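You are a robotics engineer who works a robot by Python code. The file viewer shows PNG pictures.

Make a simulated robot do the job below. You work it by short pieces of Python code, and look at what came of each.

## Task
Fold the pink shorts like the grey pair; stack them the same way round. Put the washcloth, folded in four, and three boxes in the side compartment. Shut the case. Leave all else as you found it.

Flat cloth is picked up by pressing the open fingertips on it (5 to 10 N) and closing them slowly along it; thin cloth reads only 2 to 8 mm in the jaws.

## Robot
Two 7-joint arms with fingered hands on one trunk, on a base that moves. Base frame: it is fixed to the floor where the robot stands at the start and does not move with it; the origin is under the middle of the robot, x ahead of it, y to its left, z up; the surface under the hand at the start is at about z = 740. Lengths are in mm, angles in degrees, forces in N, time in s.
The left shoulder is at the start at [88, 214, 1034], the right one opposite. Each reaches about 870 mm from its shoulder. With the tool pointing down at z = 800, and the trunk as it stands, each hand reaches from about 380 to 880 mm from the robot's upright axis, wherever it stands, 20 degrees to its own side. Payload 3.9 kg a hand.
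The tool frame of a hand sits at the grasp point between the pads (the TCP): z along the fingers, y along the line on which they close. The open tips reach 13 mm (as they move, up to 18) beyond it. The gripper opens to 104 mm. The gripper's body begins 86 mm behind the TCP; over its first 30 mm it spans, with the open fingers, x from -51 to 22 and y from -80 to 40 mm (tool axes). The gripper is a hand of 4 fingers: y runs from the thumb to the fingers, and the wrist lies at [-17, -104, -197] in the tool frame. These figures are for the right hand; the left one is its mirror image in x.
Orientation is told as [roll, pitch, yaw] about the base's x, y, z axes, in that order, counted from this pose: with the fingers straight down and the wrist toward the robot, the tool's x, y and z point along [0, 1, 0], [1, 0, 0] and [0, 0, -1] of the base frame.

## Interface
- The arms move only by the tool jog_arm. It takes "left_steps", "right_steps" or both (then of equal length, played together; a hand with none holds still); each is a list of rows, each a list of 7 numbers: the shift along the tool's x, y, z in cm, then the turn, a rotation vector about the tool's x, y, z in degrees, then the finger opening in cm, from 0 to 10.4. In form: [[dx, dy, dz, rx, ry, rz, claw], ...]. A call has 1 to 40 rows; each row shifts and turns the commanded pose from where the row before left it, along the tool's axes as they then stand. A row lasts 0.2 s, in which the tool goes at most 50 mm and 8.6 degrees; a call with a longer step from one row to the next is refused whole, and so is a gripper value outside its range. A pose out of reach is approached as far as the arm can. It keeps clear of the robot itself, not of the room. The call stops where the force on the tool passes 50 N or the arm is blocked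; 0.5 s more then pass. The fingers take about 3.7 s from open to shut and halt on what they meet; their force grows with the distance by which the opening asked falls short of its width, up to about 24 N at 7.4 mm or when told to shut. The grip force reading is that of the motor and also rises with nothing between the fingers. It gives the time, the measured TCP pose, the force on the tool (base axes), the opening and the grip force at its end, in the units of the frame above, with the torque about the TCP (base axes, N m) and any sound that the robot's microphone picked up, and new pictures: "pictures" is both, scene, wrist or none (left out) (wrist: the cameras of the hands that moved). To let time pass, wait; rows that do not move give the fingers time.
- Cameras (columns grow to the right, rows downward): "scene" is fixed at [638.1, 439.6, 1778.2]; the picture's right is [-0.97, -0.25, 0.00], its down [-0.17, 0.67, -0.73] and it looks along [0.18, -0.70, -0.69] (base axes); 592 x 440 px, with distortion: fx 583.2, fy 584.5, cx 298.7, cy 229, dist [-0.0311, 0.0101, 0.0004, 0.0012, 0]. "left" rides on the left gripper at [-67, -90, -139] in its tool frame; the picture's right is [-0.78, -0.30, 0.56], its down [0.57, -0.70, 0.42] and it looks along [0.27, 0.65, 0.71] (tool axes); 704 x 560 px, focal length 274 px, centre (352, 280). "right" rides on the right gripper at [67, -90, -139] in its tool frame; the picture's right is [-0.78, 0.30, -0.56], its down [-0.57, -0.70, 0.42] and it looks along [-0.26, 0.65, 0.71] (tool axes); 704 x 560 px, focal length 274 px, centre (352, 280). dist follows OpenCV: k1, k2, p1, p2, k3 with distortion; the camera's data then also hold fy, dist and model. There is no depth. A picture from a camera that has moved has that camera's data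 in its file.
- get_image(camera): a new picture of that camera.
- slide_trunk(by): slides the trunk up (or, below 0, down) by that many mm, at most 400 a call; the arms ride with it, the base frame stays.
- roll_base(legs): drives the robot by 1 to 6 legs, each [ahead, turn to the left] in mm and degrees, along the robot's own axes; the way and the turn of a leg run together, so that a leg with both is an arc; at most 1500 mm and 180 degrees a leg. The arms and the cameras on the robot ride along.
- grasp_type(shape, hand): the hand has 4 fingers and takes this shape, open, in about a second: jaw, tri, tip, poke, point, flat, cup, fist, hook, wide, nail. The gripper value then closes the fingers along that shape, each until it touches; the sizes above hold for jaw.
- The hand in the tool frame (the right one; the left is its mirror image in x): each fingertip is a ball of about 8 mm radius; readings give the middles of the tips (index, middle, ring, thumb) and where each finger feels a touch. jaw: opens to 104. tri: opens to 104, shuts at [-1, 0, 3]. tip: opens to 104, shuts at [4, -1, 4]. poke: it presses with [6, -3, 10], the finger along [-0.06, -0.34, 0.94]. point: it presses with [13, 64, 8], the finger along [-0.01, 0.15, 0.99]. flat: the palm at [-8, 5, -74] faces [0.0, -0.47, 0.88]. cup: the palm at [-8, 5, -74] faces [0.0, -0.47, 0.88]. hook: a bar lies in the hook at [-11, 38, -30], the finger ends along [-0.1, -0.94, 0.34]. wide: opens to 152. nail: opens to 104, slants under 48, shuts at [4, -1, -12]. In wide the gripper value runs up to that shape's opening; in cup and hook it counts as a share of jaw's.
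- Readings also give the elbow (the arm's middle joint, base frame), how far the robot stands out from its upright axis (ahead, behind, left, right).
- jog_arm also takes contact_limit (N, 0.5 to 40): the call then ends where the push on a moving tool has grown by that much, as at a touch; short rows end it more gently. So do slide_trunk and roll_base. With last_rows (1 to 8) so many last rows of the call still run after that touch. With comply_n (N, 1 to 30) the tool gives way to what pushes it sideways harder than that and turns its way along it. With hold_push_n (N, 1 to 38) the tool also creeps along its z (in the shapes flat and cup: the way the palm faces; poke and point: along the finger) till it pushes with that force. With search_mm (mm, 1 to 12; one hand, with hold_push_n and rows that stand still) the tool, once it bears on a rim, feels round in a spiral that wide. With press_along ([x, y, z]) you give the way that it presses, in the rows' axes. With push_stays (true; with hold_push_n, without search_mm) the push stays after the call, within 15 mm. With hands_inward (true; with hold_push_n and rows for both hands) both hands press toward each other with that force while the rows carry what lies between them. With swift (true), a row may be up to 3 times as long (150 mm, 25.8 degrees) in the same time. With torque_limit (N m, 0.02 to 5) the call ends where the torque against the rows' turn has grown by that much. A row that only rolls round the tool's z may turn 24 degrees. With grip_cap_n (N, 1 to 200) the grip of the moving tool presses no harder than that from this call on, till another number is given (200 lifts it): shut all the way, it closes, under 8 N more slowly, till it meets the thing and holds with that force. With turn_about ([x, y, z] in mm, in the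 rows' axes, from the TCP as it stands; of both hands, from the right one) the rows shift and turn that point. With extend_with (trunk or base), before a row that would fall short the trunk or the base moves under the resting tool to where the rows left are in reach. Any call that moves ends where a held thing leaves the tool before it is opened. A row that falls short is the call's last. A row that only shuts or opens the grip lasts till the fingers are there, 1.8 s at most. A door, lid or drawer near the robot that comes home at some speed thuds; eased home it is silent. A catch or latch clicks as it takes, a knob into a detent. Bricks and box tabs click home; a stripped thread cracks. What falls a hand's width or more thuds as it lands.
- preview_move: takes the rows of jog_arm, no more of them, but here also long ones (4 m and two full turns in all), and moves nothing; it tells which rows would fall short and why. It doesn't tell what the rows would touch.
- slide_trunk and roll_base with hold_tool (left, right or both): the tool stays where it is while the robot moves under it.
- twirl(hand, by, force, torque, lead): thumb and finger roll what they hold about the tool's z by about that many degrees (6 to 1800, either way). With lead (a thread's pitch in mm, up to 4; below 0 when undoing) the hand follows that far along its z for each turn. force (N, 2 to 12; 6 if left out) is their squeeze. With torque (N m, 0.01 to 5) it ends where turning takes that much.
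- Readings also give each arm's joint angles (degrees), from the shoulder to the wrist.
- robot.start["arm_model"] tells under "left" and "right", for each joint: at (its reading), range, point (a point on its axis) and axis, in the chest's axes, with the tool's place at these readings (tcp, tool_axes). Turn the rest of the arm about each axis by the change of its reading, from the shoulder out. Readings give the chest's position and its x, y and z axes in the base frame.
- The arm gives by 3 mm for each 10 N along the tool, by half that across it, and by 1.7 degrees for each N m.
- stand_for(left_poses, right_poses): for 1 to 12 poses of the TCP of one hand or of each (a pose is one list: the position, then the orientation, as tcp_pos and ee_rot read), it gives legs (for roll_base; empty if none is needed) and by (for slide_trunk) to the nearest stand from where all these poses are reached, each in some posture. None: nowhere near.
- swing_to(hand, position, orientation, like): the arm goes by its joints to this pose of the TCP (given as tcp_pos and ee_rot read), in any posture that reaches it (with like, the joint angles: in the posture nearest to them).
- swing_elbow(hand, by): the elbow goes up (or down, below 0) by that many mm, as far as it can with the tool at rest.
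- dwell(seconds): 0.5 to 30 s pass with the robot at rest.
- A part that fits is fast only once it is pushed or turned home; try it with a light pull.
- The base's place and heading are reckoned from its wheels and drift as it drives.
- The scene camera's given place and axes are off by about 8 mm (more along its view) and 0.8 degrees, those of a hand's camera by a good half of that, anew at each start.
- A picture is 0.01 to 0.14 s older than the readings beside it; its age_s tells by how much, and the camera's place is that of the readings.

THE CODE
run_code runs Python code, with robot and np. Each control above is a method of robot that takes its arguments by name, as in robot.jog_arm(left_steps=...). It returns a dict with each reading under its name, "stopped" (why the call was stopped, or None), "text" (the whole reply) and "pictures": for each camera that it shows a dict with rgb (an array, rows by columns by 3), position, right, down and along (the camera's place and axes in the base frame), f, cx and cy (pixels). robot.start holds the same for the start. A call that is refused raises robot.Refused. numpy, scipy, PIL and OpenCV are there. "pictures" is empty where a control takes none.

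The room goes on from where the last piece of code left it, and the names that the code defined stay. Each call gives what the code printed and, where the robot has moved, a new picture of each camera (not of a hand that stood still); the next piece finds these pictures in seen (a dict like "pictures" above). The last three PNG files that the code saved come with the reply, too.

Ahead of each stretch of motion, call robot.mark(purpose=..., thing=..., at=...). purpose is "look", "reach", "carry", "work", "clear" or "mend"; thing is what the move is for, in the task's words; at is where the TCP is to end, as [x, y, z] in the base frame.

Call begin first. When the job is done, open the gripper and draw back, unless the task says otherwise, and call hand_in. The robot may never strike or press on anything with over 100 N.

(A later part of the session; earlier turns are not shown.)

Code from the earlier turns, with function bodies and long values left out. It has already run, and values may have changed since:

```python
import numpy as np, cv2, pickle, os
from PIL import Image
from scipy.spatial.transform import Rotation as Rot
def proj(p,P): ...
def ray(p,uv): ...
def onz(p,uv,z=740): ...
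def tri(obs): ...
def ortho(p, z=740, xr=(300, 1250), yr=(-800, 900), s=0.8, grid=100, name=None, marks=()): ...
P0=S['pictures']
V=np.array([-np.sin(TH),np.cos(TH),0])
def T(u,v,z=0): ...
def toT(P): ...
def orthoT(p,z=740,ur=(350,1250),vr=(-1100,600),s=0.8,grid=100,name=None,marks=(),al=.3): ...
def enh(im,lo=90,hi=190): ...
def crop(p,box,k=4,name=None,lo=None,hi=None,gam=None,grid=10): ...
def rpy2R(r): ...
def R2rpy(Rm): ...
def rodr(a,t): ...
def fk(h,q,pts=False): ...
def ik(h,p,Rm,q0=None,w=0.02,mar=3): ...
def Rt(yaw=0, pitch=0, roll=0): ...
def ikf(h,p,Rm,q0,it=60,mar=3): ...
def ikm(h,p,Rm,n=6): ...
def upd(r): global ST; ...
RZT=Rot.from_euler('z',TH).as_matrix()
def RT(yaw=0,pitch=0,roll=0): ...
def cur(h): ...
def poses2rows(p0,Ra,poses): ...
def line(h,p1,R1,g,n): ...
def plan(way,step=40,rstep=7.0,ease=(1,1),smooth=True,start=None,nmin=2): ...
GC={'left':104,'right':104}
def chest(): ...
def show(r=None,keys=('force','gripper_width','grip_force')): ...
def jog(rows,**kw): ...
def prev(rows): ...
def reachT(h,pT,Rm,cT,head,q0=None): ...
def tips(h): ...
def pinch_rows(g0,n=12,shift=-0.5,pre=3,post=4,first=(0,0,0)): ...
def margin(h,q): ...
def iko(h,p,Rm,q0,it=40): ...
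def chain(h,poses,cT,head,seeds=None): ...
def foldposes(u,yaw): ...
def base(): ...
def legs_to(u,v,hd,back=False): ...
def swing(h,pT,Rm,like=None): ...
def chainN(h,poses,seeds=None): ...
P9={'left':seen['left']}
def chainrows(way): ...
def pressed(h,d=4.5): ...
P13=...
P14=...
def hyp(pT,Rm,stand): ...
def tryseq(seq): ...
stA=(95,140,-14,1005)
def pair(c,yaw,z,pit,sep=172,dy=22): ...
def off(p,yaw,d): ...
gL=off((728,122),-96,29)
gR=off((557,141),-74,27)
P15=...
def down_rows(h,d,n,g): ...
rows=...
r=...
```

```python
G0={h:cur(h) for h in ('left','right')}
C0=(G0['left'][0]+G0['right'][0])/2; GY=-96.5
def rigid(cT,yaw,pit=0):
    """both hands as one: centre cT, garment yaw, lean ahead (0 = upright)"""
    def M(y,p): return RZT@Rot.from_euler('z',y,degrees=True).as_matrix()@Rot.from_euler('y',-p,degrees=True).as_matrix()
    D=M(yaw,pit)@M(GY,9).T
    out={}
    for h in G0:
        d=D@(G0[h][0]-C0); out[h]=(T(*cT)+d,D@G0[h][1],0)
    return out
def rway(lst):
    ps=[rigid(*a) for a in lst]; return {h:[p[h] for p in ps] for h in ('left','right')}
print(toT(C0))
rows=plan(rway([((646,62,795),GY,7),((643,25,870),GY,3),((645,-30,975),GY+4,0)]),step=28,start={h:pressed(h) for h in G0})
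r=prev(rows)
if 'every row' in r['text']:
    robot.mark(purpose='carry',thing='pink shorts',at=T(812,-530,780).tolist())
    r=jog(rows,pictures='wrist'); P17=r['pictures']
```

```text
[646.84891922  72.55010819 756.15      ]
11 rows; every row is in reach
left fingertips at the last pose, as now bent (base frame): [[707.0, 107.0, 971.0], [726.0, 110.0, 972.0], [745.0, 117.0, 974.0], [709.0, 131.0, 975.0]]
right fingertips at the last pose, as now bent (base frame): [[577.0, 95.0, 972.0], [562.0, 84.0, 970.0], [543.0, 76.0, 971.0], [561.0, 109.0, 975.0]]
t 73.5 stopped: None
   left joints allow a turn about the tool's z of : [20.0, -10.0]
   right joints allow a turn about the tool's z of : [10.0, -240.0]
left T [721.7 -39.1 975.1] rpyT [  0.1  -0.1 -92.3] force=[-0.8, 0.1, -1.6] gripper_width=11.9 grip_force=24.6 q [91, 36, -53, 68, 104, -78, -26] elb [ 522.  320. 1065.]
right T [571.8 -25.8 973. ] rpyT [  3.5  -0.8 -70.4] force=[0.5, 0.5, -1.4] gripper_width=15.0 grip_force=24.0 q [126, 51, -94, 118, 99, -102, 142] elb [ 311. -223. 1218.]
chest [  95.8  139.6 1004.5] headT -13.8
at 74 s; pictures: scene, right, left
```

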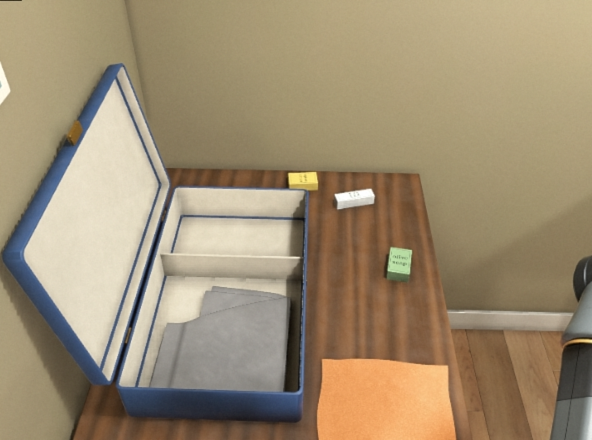

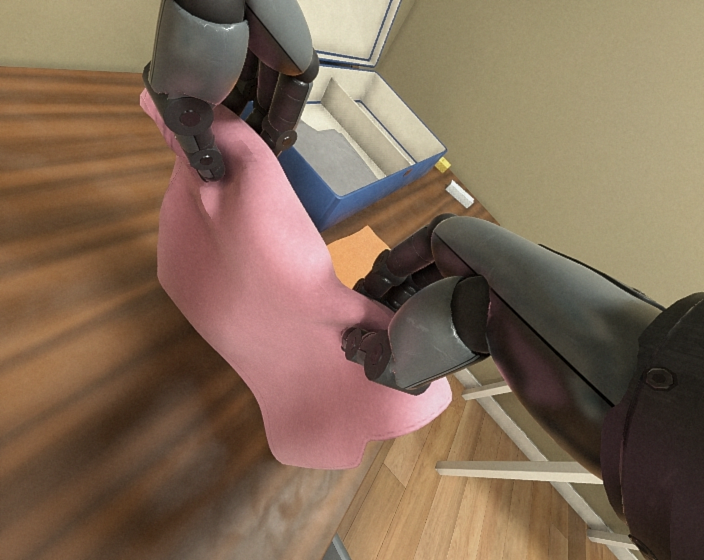

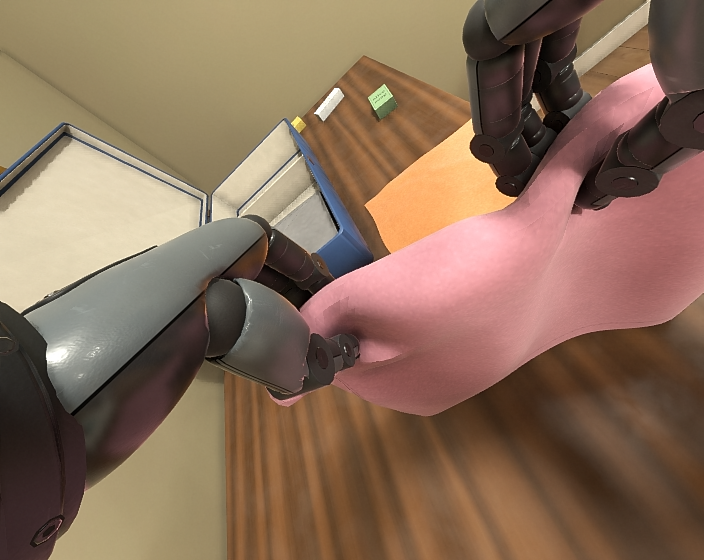

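```python
R=P17['right']; print(toT(R['position']))
crop(R,(400,340,704,560),4,'a.png')
for uv in [(437,468),(463,396),(588,537)]: print(uv,toT(onz(R,uv,0)).round(0))
f=toT(onz(R,(437,468),0))
for z in (0,200,400,500,600,700,800): print(z,proj(R,T(f[0],f[1],z)).round(0),proj(P9['left'],T(f[0],f[1],z)).round(0),proj(P0['scene'],T(f[0],f[1],z)).round(0),proj(P15['right'],T(f[0],f[1],z)).round(0))
crop(P14['left'],(540,0,704,120),6,'b.png')
```

```text
[ 595.96020239   80.39873859 1114.7       ]
(437, 468) [-297. -602.    0.]
(463, 396) [ -303. -1042.     0.]
(588, 537) [-1363. -1039.     0.]
0 [437. 468.] [605.  92.] [624. 448.] [442. 445.]
200 [473. 469.] [607.  43.] [650. 417.] [481. 437.]
400 [520. 471.] [609. -21.] [681. 380.] [528. 427.]
500 [549. 472.] [610. -61.] [698. 359.] [556. 421.]
600 [582. 473.] [ 611. -107.] [717. 335.] [588. 414.]
700 [623. 474.] [ 613. -161.] [738. 310.] [624. 406.]
800 [671. 476.] [ 615. -227.] [761. 282.] [666. 398.]
at 74 s; pictures: a.png, b.png
```

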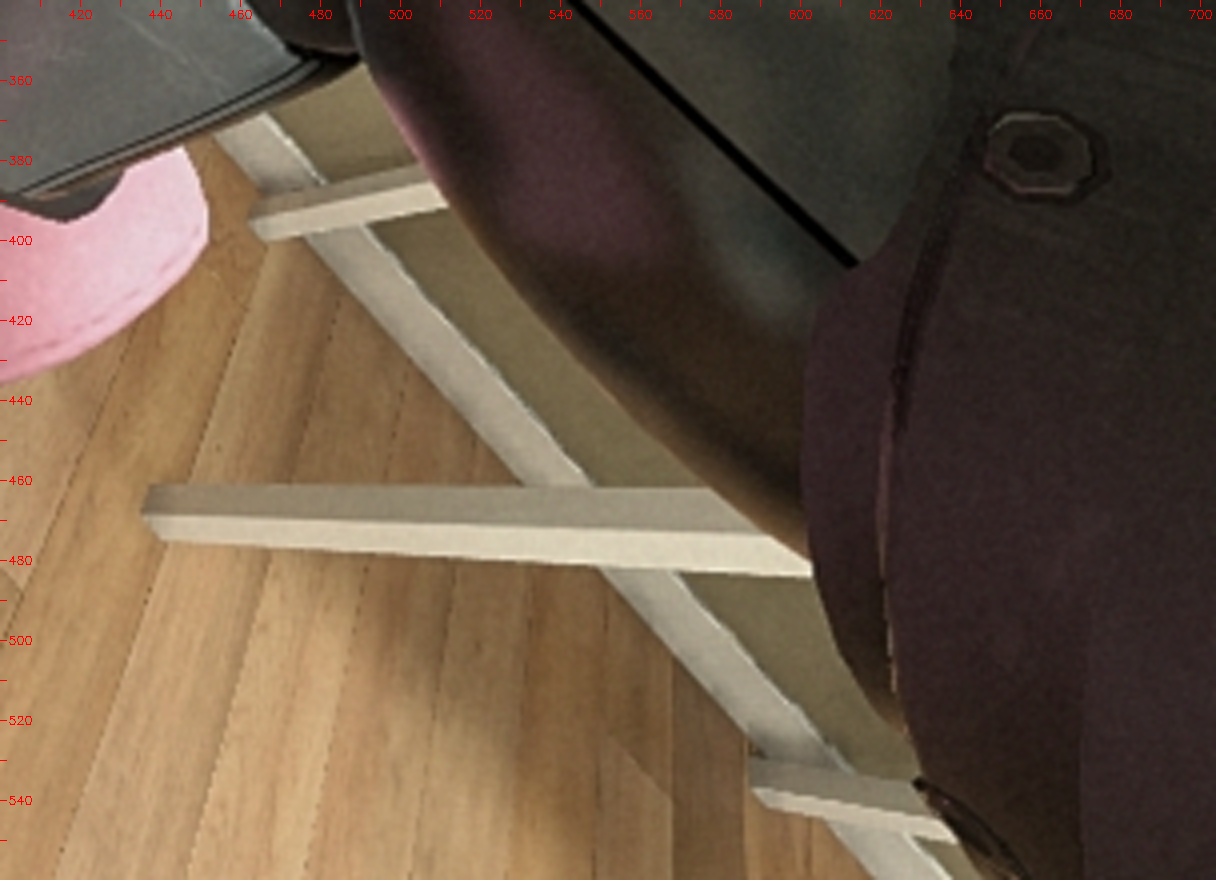

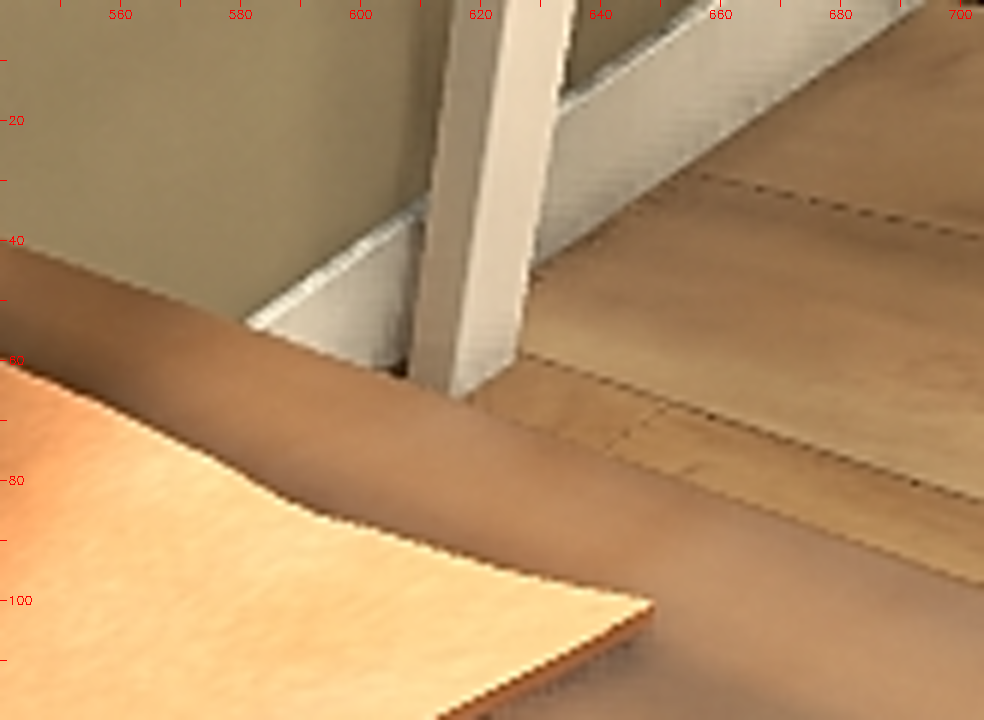

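```python
rows=plan(rway([((650,-30,1030),-80,0),((675,0,1080),-40,5),((700,40,1095),0,12)]),step=30,rstep=6)
r=prev(rows)
if 'every row' in r['text']:
    robot.mark(purpose='carry',thing='pink shorts',at=T(812,-530,780).tolist())
    r=jog(rows,pictures='wrist'); P18=r['pictures']; print(r['stands out'],base(),legs_to(195,-330,-15))
```

```text
18 rows; every row is in reach
left fingertips at the last pose, as now bent (base frame): [[675.0, 266.0, 1096.0], [671.0, 284.0, 1096.0], [663.0, 302.0, 1099.0], [652.0, 267.0, 1094.0]]
right fingertips at the last pose, as now bent (base frame): [[694.0, 139.0, 1094.0], [705.0, 123.0, 1094.0], [714.0, 106.0, 1096.0], [681.0, 122.0, 1092.0]]
t 82.7 stopped: None
   left joints allow a turn about the tool's z of : [150.0, -50.0]
   right joints allow a turn about the tool's z of : [50.0, -90.0]
left T [ 703.1  115.  1097.1] rpyT [  0.5 -12.5   0.5] force=[0.0, -1.5, -1.7] gripper_width=11.6 grip_force=23.9 q [101, 65, -64, 112, 68, -96, 79] elb [ 476.  446. 1138.]
right T [ 696.8  -34.9 1093.2] rpyT [ -0.6 -11.9  22.7] force=[-0.3, 0.9, -1.0] gripper_width=14.5 grip_force=24.0 q [112, 65, -78, 100, 96, -56, 30] elb [ 287. -292. 1171.]
chest [  95.9  139.6 1005.7] headT -13.8
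[680.0, 240.0, 450.0, 440.0] (np.float64(95.09106536297905), np.float64(138.0473081524361), -13.8) [[0, -64.15053544416419], [478.5917653794788, 0], [0, 62.95053544416419]]
at 83 s; pictures: scene, right, left
```

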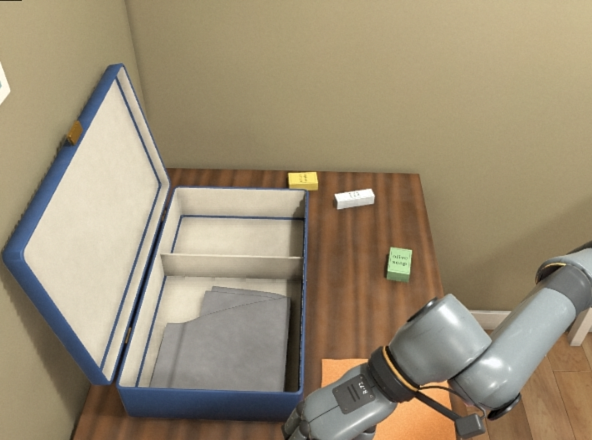

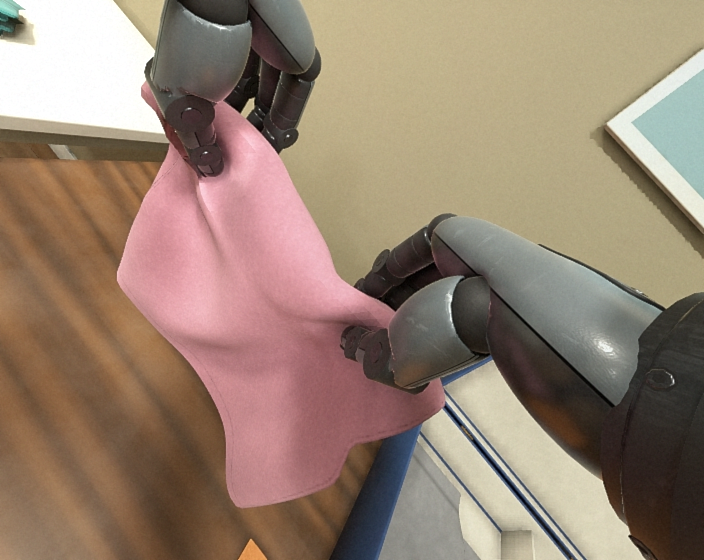

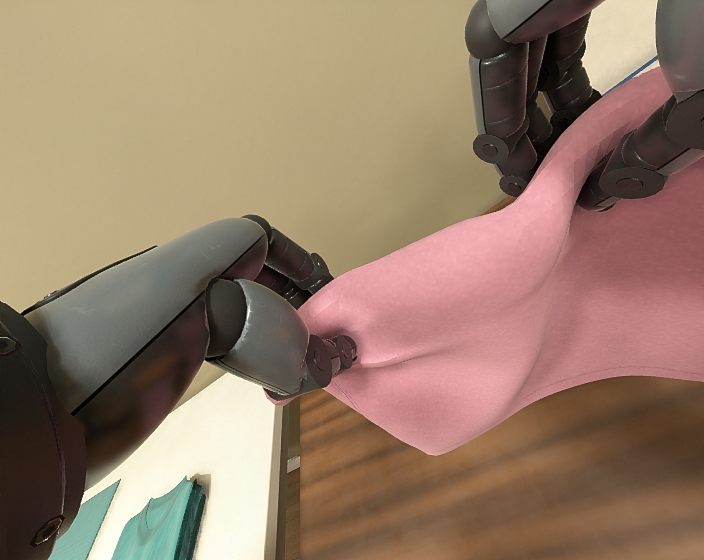

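```python
r=upd(robot.roll_base(legs=legs_to(195,-335,-14))); show(r)
P19={k:robot.get_image(camera=k)['pictures'][k] for k in ('left','right','scene')}
Image.fromarray(np.hstack([orthoT(P19[k],z=828,ur=(650,1150),vr=(-900,-230),s=1.05,grid=50,al=.15) for k in ('left','right')])).save('a.png')
crop(P19['scene'],(100,120,460,440),3,'b.png')
```

```text
t 93.0 stopped: None
left T [ 804.  -371.1 1096.3] rpyT [  0.6 -12.4  -0.9] force=[-0.1, -1.6, -1.7] gripper_width=11.4 grip_force=23.8 q [101, 65, -64, 112, 68, -96, 79] elb [ 583.  -35. 1138.]
right T [ 794.2 -520.4 1092.3] rpyT [ -0.8 -11.8  21.4] force=[-0.2, 1.2, -1.0] gripper_width=14.1 grip_force=24.2 q [111, 65, -78, 100, 96, -56, 31] elb [ 379. -770. 1171.]
chest [ 197.3 -334.2 1005.5] headT -14.9
at 95 s; pictures: scene, right, left, a.png, b.png
```

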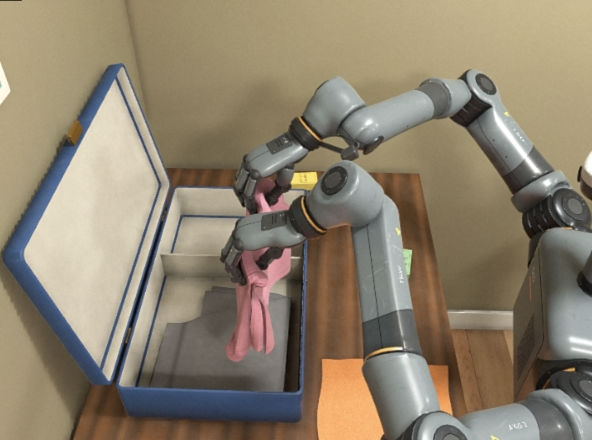

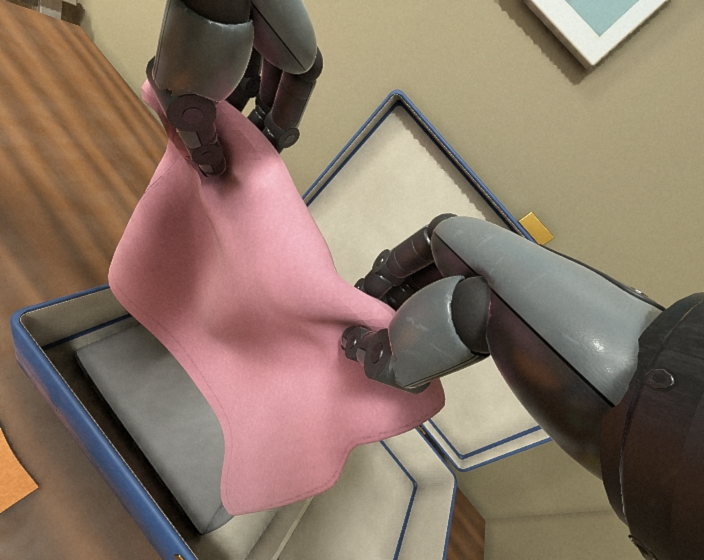

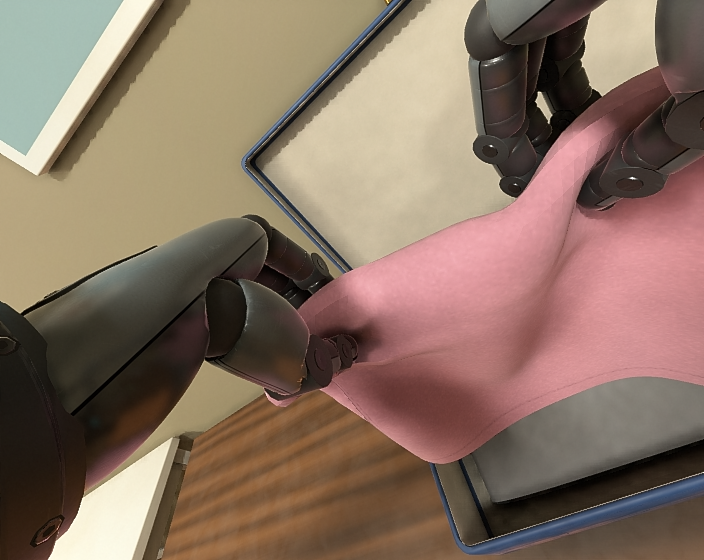

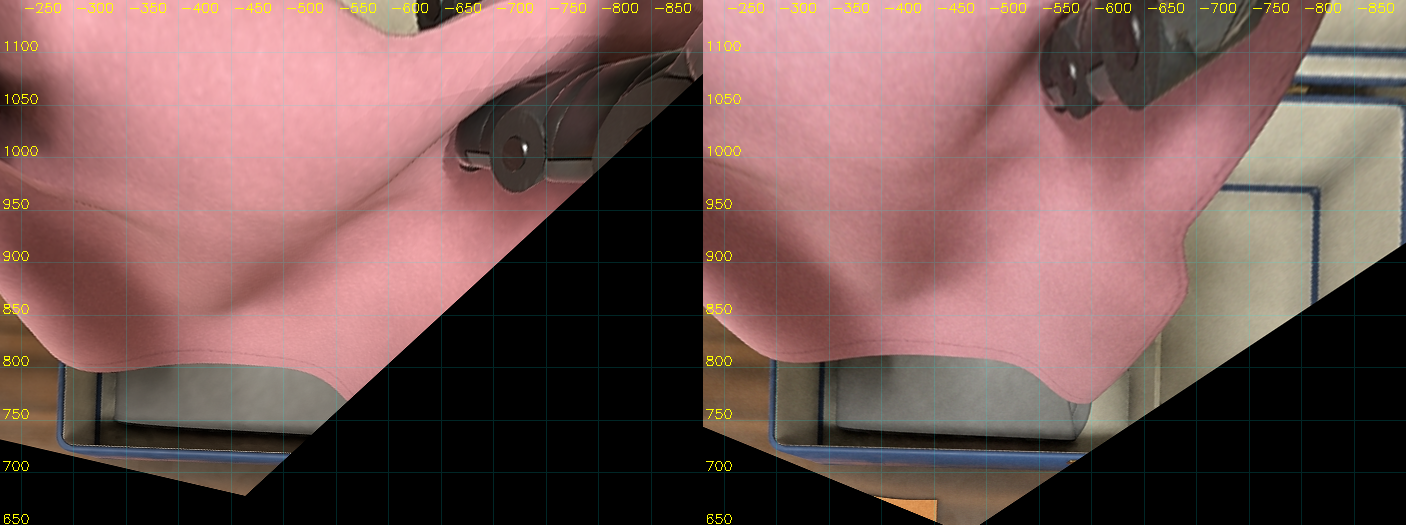

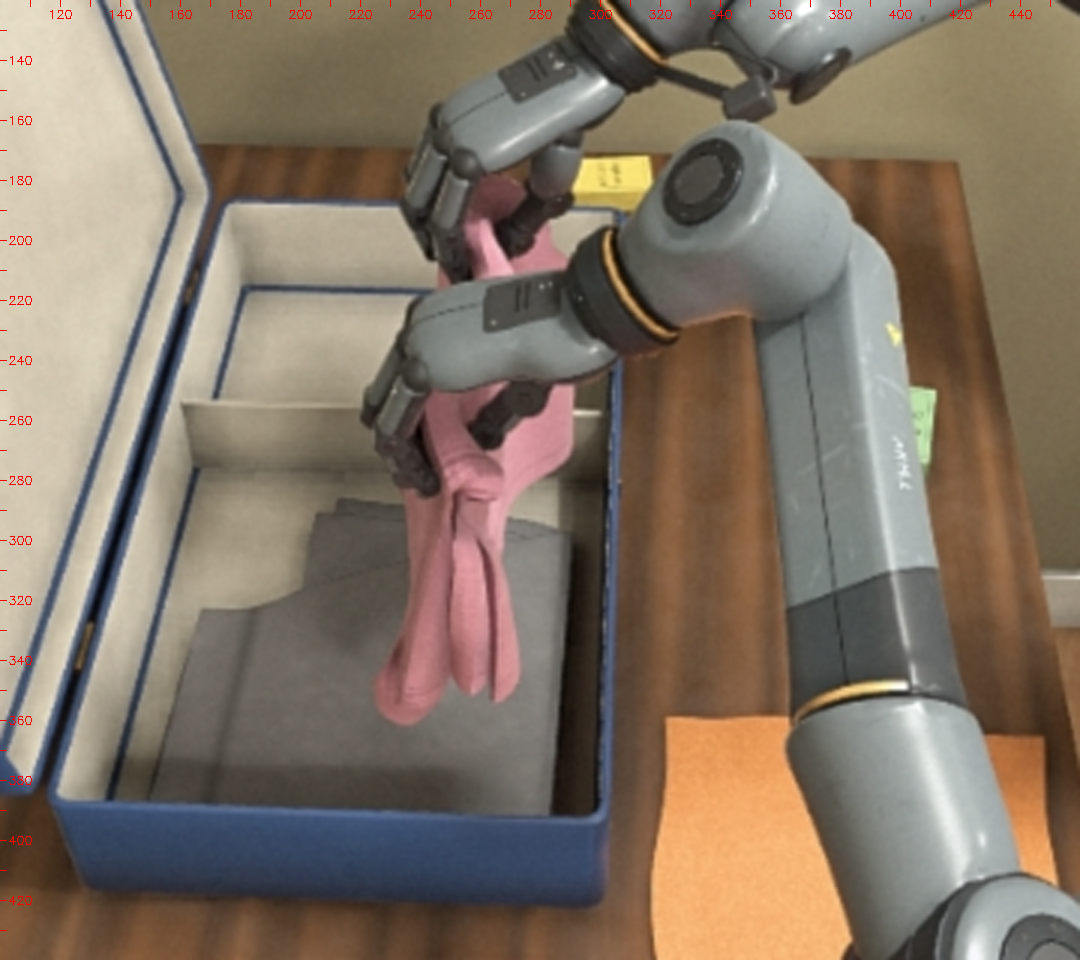

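```python
sc=P19['scene']; L=P19['left']; R=P19['right']
for z in (826,836,846):
    print(z,{n:toT(onz(sc,uv,z))[:2].round(0).tolist() for n,uv in {'NL':(303,393),'FL':(117,386),'FR':(175,186.5),'NR':(309,189.5)}.items()})
print({n:toT(onz(sc,uv,737))[:2].round(0).tolist() for n,uv in {'bNL':(302,422),'bFL':(127,416.5)}.items()})
print({n:toT(onz(sc,uv,744))[:2].round(0).tolist() for n,uv in {'inFR':(181.5,216),'inNR':(303,219),'divF':(165.5,276),'divN':(301,279)}.items()})
print({n:toT(onz(sc,uv,755))[:2].round(0).tolist() for n,uv in {'gw':(166.5,323),'gfoldR':(290,297),'gfoldL':(284,390),'gwL':(150,386)}.items()})
Image.fromarray(np.hstack([orthoT({**P19[k],'rgb':enh(P19[k]['rgb'],0,200)},z=752,ur=(680,900),vr=(-680,-250),s=1.65,grid=50,al=.15) for k in ('left','right')])).save('a.png')
for n,o in {'hem inner':[(L,(445,463)),(R,(108,275))],'hem outer':[(sc,(288,272)),(R,(232,514))],'rimNL':[(L,(463,556)),(R,(10,318))],'grey NL':[(L,(494,505)),(R,(75,352))]}.items():
    X,e=tri(o);print(n,toT(X).round(0),e)
for h in ('left','right'): print(h,tips(h).round(0),proj(sc,np.array([T(*t) for t in tips(h)])).round(0))
for v in (-310,-325): 
    for uv in ((233,361),(256,351),(268,353),(262,283)):
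        d=ray(sc,uv); t=(v-sc['position']@V)/(d@V); print(v,uv,toT(sc['position']+t*d).round(0))
```

```text
826 {'NL': [728.0, -284.0], 'FL': [1074.0, -288.0], 'FR': [1071.0, -870.0], 'NR': [725.0, -867.0]}
836 {'NL': [728.0, -278.0], 'FL': [1070.0, -282.0], 'FR': [1067.0, -858.0], 'NR': [725.0, -854.0]}
846 {'NL': [728.0, -272.0], 'FL': [1067.0, -276.0], 'FR': [1063.0, -845.0], 'NR': [725.0, -842.0]}
{'bNL': [730.0, -274.0], 'bFL': [1071.0, -275.0]}
{'inFR': [1061.0, -848.0], 'inNR': [740.0, -844.0], 'divF': [1063.0, -635.0], 'divN': [740.0, -635.0]}
{'gw': [1031.0, -489.0], 'gfoldR': [764.0, -570.0], 'gfoldL': [767.0, -332.0], 'gwL': [1034.0, -332.0]}
hem inner [ 768. -344.  937.] [1.0, 1.0]
hem outer [ 767. -603.  801.] [1.5, 1.5]
rimNL [ 731. -261.  759.] [3.1, 3.1]
grey NL [ 775. -300.  671.] [2.3, 2.3]
left [[ 820. -379. 1096.]
 [ 820. -360. 1096.]
 [ 816. -341. 1099.]
 [ 798. -370. 1095.]] [[249. 251.]
 [248. 260.]
 [249. 267.]
 [262. 256.]]
right [[ 806. -507. 1091.]
 [ 812. -525. 1093.]
 [ 816. -544. 1094.]
 [ 791. -520. 1092.]] [[263. 203.]
 [260. 195.]
 [259. 188.]
 [272. 198.]]
-310 (233, 361) [ 855. -310.  884.]
-310 (256, 351) [ 812. -310.  917.]
-310 (268, 353) [ 791. -310.  912.]
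-310 (262, 283) [ 793. -310. 1098.]
-325 (233, 361) [ 859. -325.  862.]
-325 (256, 351) [ 814. -325.  895.]
-325 (268, 353) [ 793. -325.  890.]
-325 (262, 283) [ 795. -325. 1081.]
at 95 s; pictures: a.png
```

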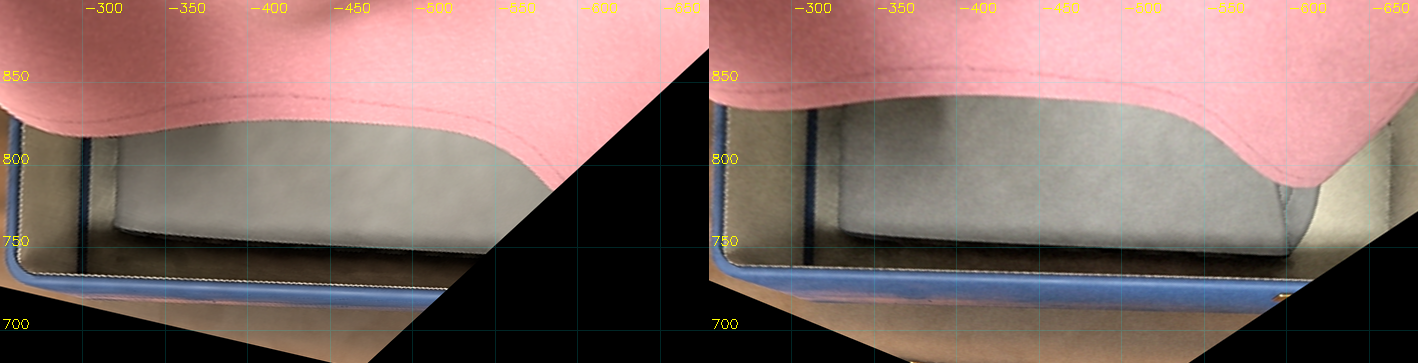

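```python
rows=plan(rway([((890,-460,1075),-2,20),((955,-464,1000),-2,25),((961,-464,950),-2,25),((938,-463,908),-2,22)]),step=26,rstep=6)
r=prev(rows)
if 'every row' in r['text']:
    r=jog(rows,pictures='both'); P20=r['pictures']; crop(P20['scene'],(100,120,460,440),3,'b.png',gam=.8)
```

```text
14 rows; every row is in reach
left fingertips at the last pose, as now bent (base frame): [[1023.0, -172.0, 912.0], [1019.0, -153.0, 913.0], [1010.0, -136.0, 915.0], [1000.0, -167.0, 908.0]]
right fingertips at the last pose, as now bent (base frame): [[1038.0, -299.0, 908.0], [1047.0, -315.0, 909.0], [1055.0, -333.0, 912.0], [1025.0, -315.0, 904.0]]
t 99.8 stopped: None
   left joints allow a turn about the tool's z of : [130.0, -50.0]
   right joints allow a turn about the tool's z of : [50.0, 0.0]
left T [ 943.4 -388.5  911. ] rpyT [  0.5 -22.2  -1.8] force=[-0.1, -2.4, -1.3] gripper_width=11.4 grip_force=24.1 q [83, 56, -79, 98, 34, -70, 87] elb [ 615.  -55. 1045.]
right T [ 932.2 -537.9  905.5] rpyT [ -5.  -21.3  21.9] force=[-0.1, 1.0, -0.5] gripper_width=10.2 grip_force=24.2 q [92, 48, -88, 83, 64, -28, 40] elb [ 454. -745. 1071.]
chest [ 197.1 -334.4 1005.2] headT -14.9
at 100 s; pictures: scene, right, left, b.png
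```

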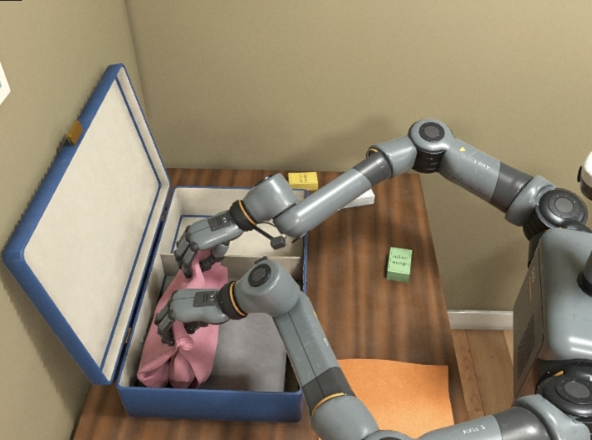

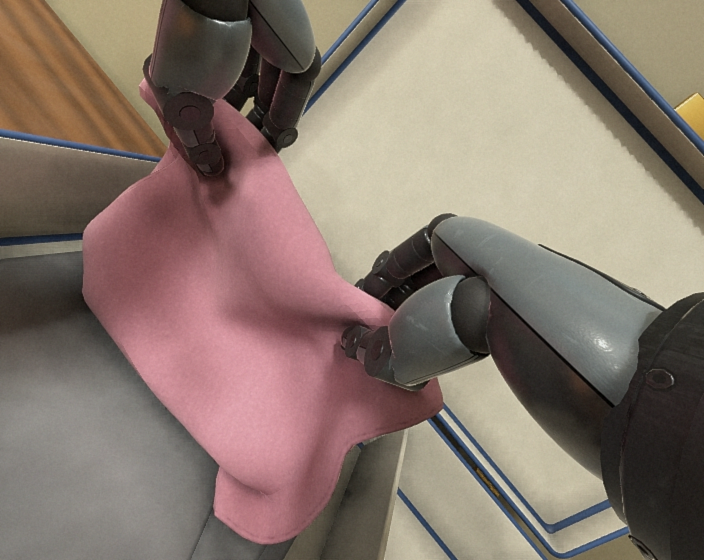

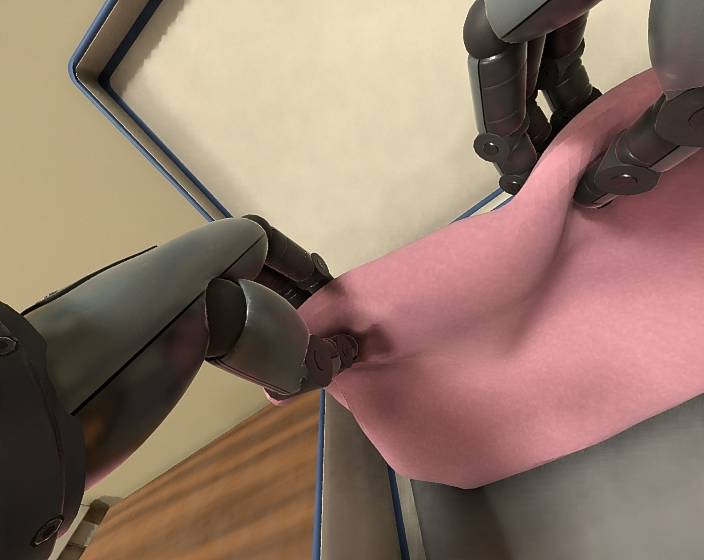

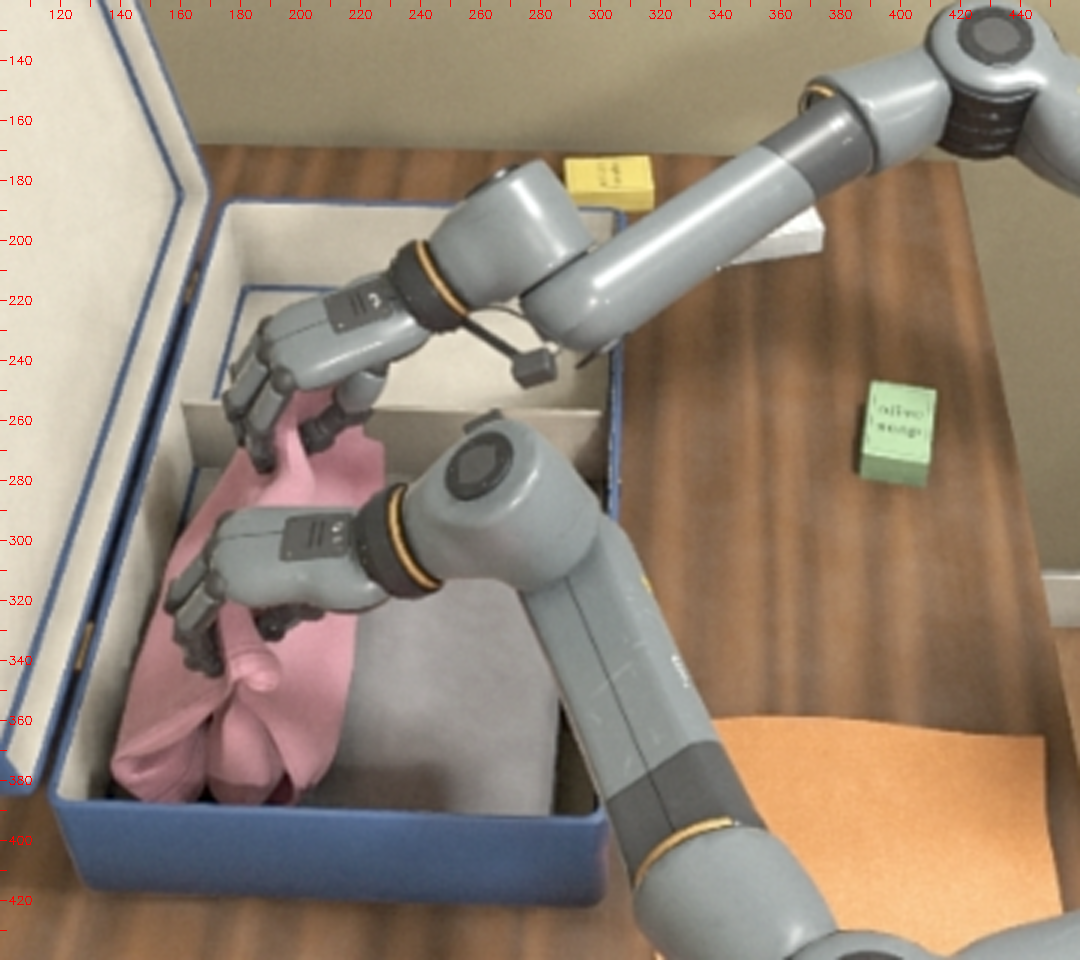

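```python
sc=P20['scene']
crop(sc,(120,300,240,410),9,'a.png',gam=.7)
def onv(p,uv,v):
    d=ray(p,uv); t=(v-p['position']@V)/(d@V); return toT(p['position']+t*d)
for v in (-300,-315):
    print(v,[ (uv,onv(sc,uv,v)[[0,2]].round(0).tolist()) for uv in ((185,345),(170,357),(155,372),(138,375),(148,386),(168,382),(205,381),(198,387),(183,384))])
L,R=P20['left'],P20['right']
print(toT(onz(L,(470,488),757)),toT(onz(R,(83,288),757)),toT(onz(R,(218,468),757)),toT(onz(R,(215,512),757)))
```

```text
-300 [((185, 345), [933.0, 944.0]), ((170, 357), [964.0, 907.0]), ((155, 372), [1000.0, 857.0]), ((138, 375), [1033.0, 846.0]), ((148, 386), [1022.0, 809.0]), ((168, 382), [981.0, 825.0]), ((205, 381), [911.0, 831.0]), ((198, 387), [926.0, 810.0]), ((183, 384), [953.0, 819.0])]
-315 [((185, 345), [938.0, 923.0]), ((170, 357), [971.0, 884.0]), ((155, 372), [1007.0, 834.0]), ((138, 375), [1042.0, 822.0]), ((148, 386), [1029.0, 784.0]), ((168, 382), [988.0, 800.0]), ((205, 381), [915.0, 807.0]), ((198, 387), [932.0, 785.0]), ((183, 384), [959.0, 794.0])]
[ 907.42692239 -377.46657489  757.        ] [ 910.1896584  -374.93246673  757.        ] [ 901.65668725 -551.5080295   757.        ] [ 883.20829571 -570.11558858  757.        ]
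at 100 s; pictures: a.png
```

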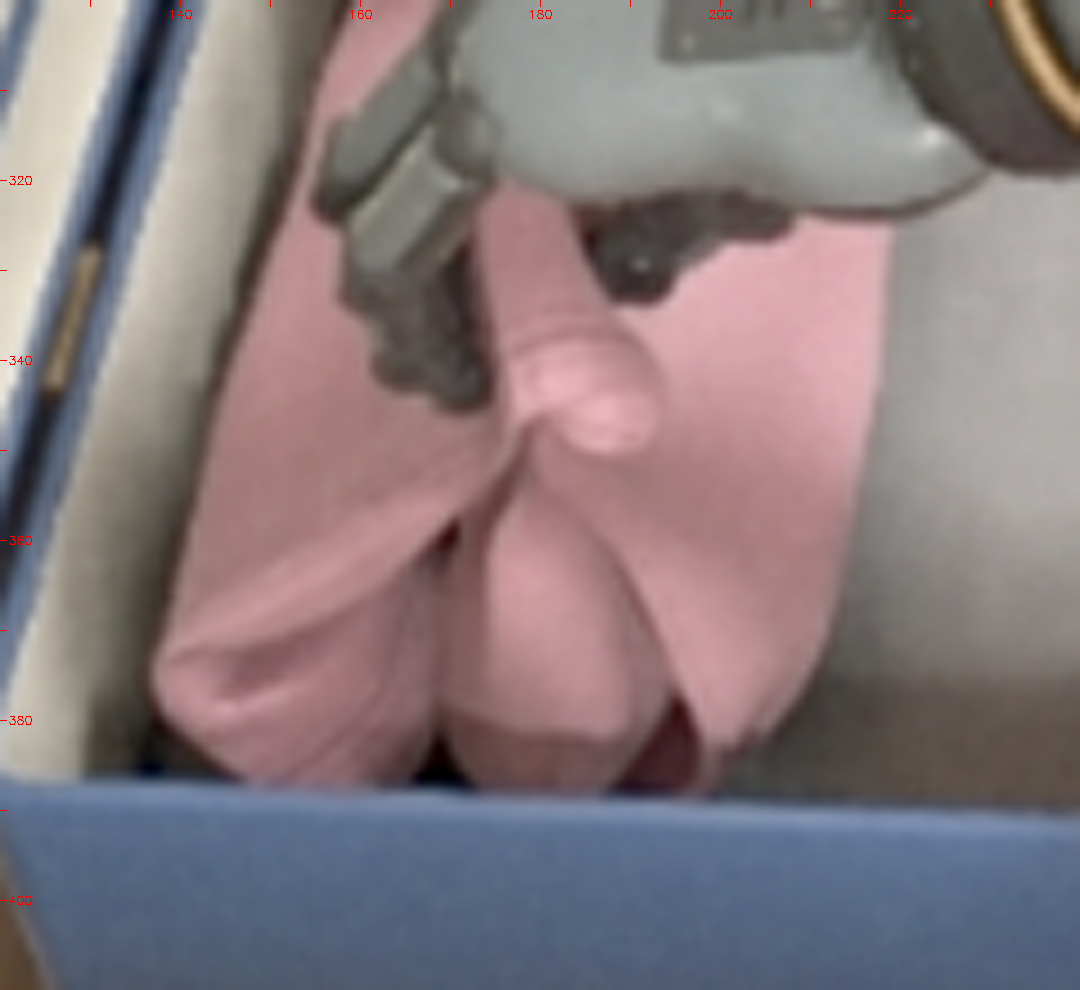

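```python
rows=plan(rway([((880,-461,897),-2,17),((828,-459,876),-2,10),((808,-458,832),-2,3),((799,-458,792),-2,-2)]),step=22,rstep=5)
r=prev(rows)
if 'every row' in r['text']:
    r=jog(rows,pictures='both'); P21=r['pictures']; crop(P21['scene'],(110,220,340,430),5,'b.png',gam=.8)
```

```text
12 rows; every row is in reach
left fingertips at the last pose, as now bent (base frame): [[887.0, -198.0, 788.0], [884.0, -179.0, 788.0], [876.0, -161.0, 792.0], [864.0, -193.0, 792.0]]
right fingertips at the last pose, as now bent (base frame): [[901.0, -326.0, 787.0], [910.0, -342.0, 786.0], [917.0, -361.0, 788.0], [887.0, -342.0, 791.0]]
t 103.1 stopped: None
   left joints allow a turn about the tool's z of : [230.0, -100.0]
   right joints allow a turn about the tool's z of : [50.0, -100.0]
left T [ 805.5 -383.4  793. ] rpyT [ 0.4  1.2 -1.8] force=[-0.3, -1.9, 0.5] gripper_width=11.6 grip_force=24.0 q [75, 60, -79, 116, 50, -79, 92] elb [ 605.  -29. 1020.]
right T [ 792.3 -533.1  791.4] rpyT [ 4.3  1.1 20.4] force=[-0.4, 2.0, 0.7] gripper_width=10.0 grip_force=23.5 q [89, 58, -92, 104, 77, -40, 40] elb [ 419. -782. 1069.]
chest [ 196.7 -334.4 1005.2] headT -14.9
at 103 s; pictures: scene, right, left, b.png
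```

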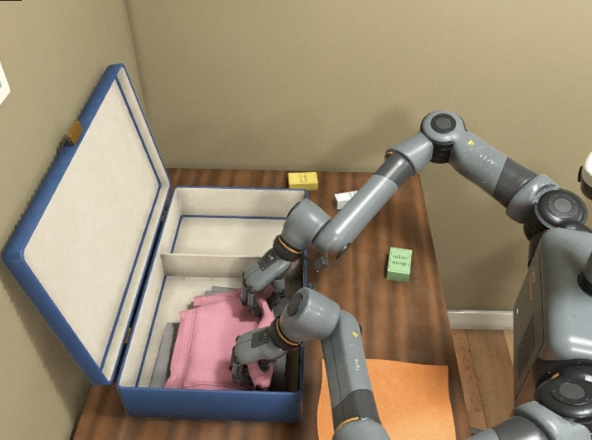

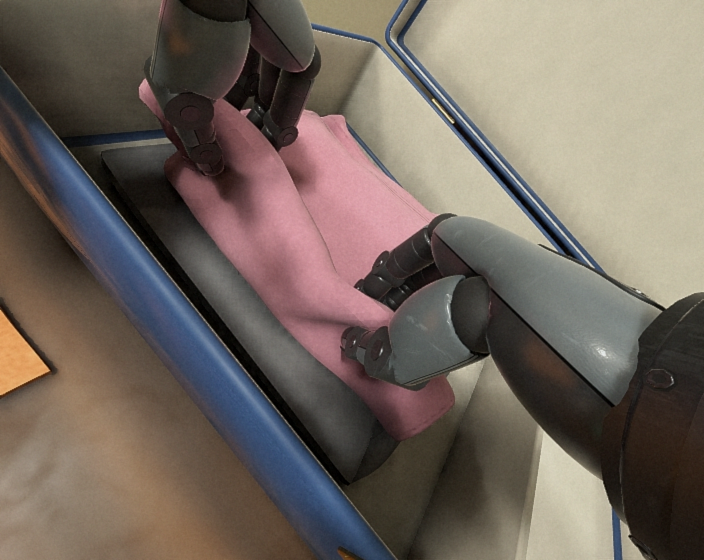

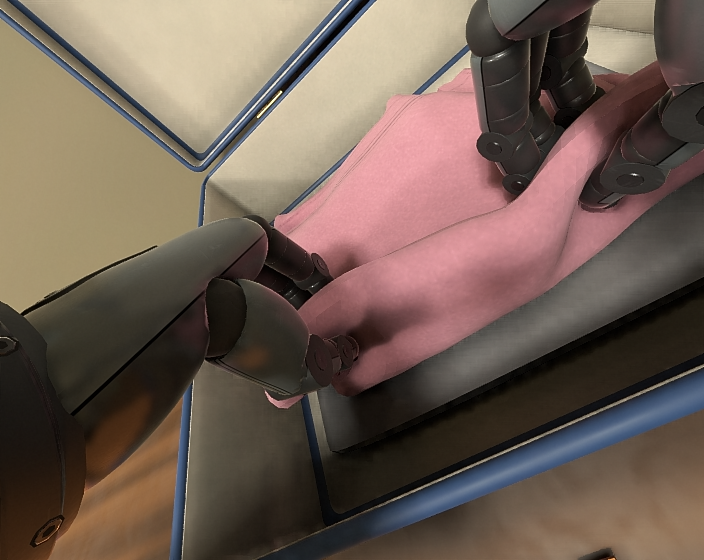

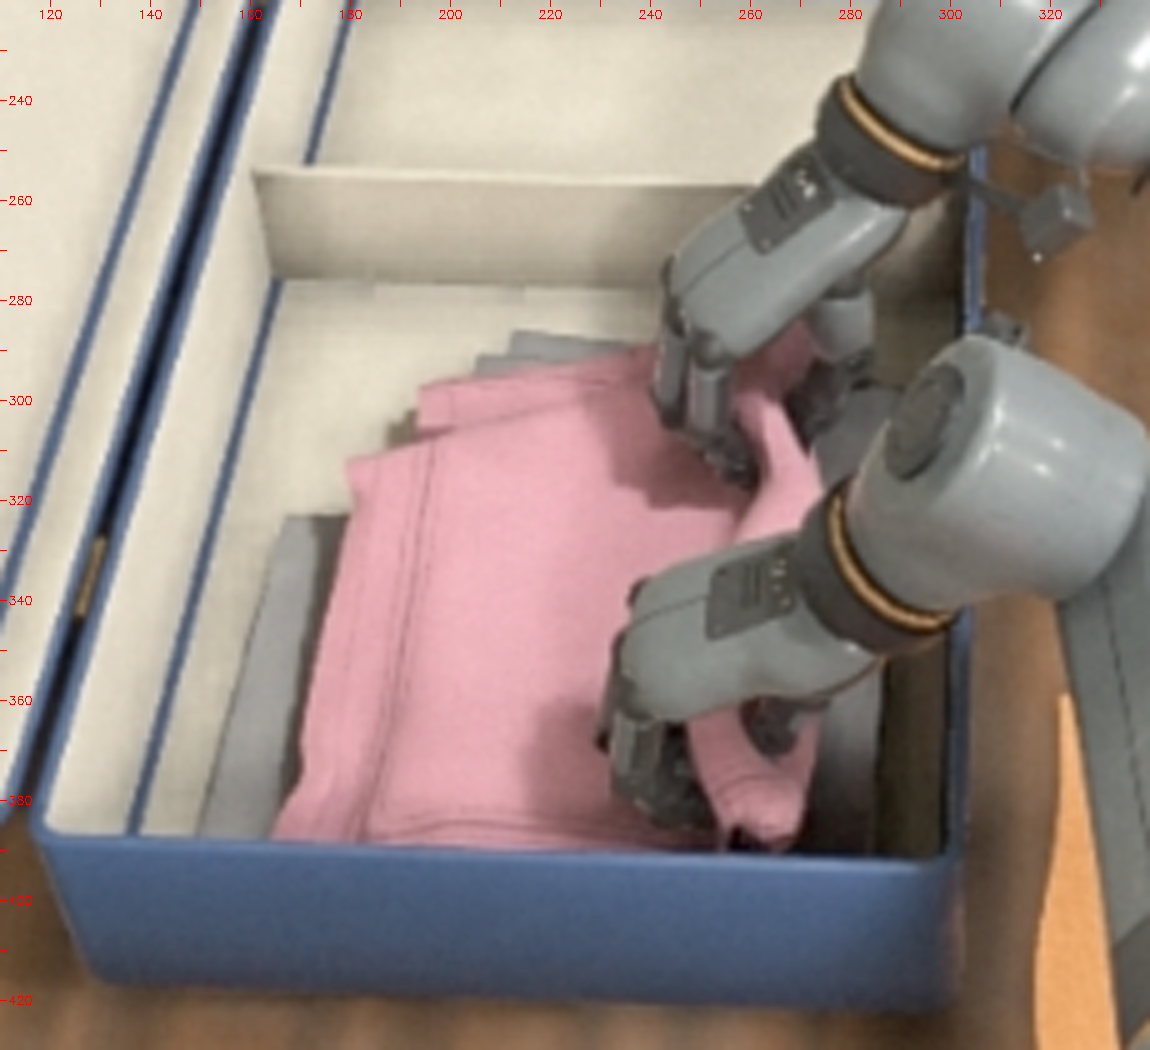

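```python
pl,Rl=cur('left');pr,Rr=cur('right')
robot.mark(purpose='clear',thing='pink shorts',at=T(690,-560,960).tolist())
rows=plan({'left':[(pl+T(-1,0,0),Rl,30),(pl+T(-4,0,8),Rl,45),(pl+T(-10,0,45),Rl,45),(pl+T(-25,4,105),RT(-5,0),55),(T(715,-355,960),RT(-20,0),60)],
           'right':[(pr+T(-1,0,0),Rr,30),(pr+T(-2,0,8),Rr,45),(pr+T(-6,0,45),Rr,45),(pr+T(-20,-4,105),RT(16,0),55),(T(680,-560,960),RT(0,0),60)]},step=32,ease=(0,1))
r=prev(rows)
if 'every row' in r['text']:
    r=jog(rows,pictures='both'); P22=r['pictures']; crop(P22['scene'],(110,220,340,430),5,'b.png',gam=.8)
    Image.fromarray(np.hstack([orthoT({**P22[k],'rgb':enh(P22[k]['rgb'],0,240)},z=770,ur=(680,1100),vr=(-680,-250),s=1.65,grid=50,al=.15) for k in ('left','right')])).save('a.png')
```

```text
14 rows; every row is in reach
left fingertips at the last pose, as now bent (base frame): [[791.0, -195.0, 956.0], [793.0, -176.0, 957.0], [792.0, -157.0, 960.0], [770.0, -183.0, 959.0]]
right fingertips at the last pose, as now bent (base frame): [[801.0, -382.0, 955.0], [805.0, -401.0, 955.0], [804.0, -420.0, 959.0], [783.0, -392.0, 959.0]]
t 107.9 stopped: None
   left joints allow a turn about the tool's z of : [220.0, -140.0]
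   right joints allow a turn about the tool's z of : [150.0, -210.0]
left T [ 716.  -355.4  960. ] rpyT [ -0.2   0.3 -19.8] force=[0.0, 0.0, 0.0] gripper_width=59.2 grip_force=0.1 q [85, 79, -60, 135, 76, -81, 74] elb [ 554.   37. 1097.]
right T [ 679.3 -561.1  959.1] rpyT [ 0.2 -0.4 -0. ] force=[0.1, -0.1, -0.1] gripper_width=58.8 grip_force=0.0 q [105, 81, -84, 132, 81, -65, 65] elb [ 314. -819. 1145.]
chest [ 197.  -334.4 1005.5] headT -14.9
at 108 s; pictures: scene, right, left, b.png, a.png
```

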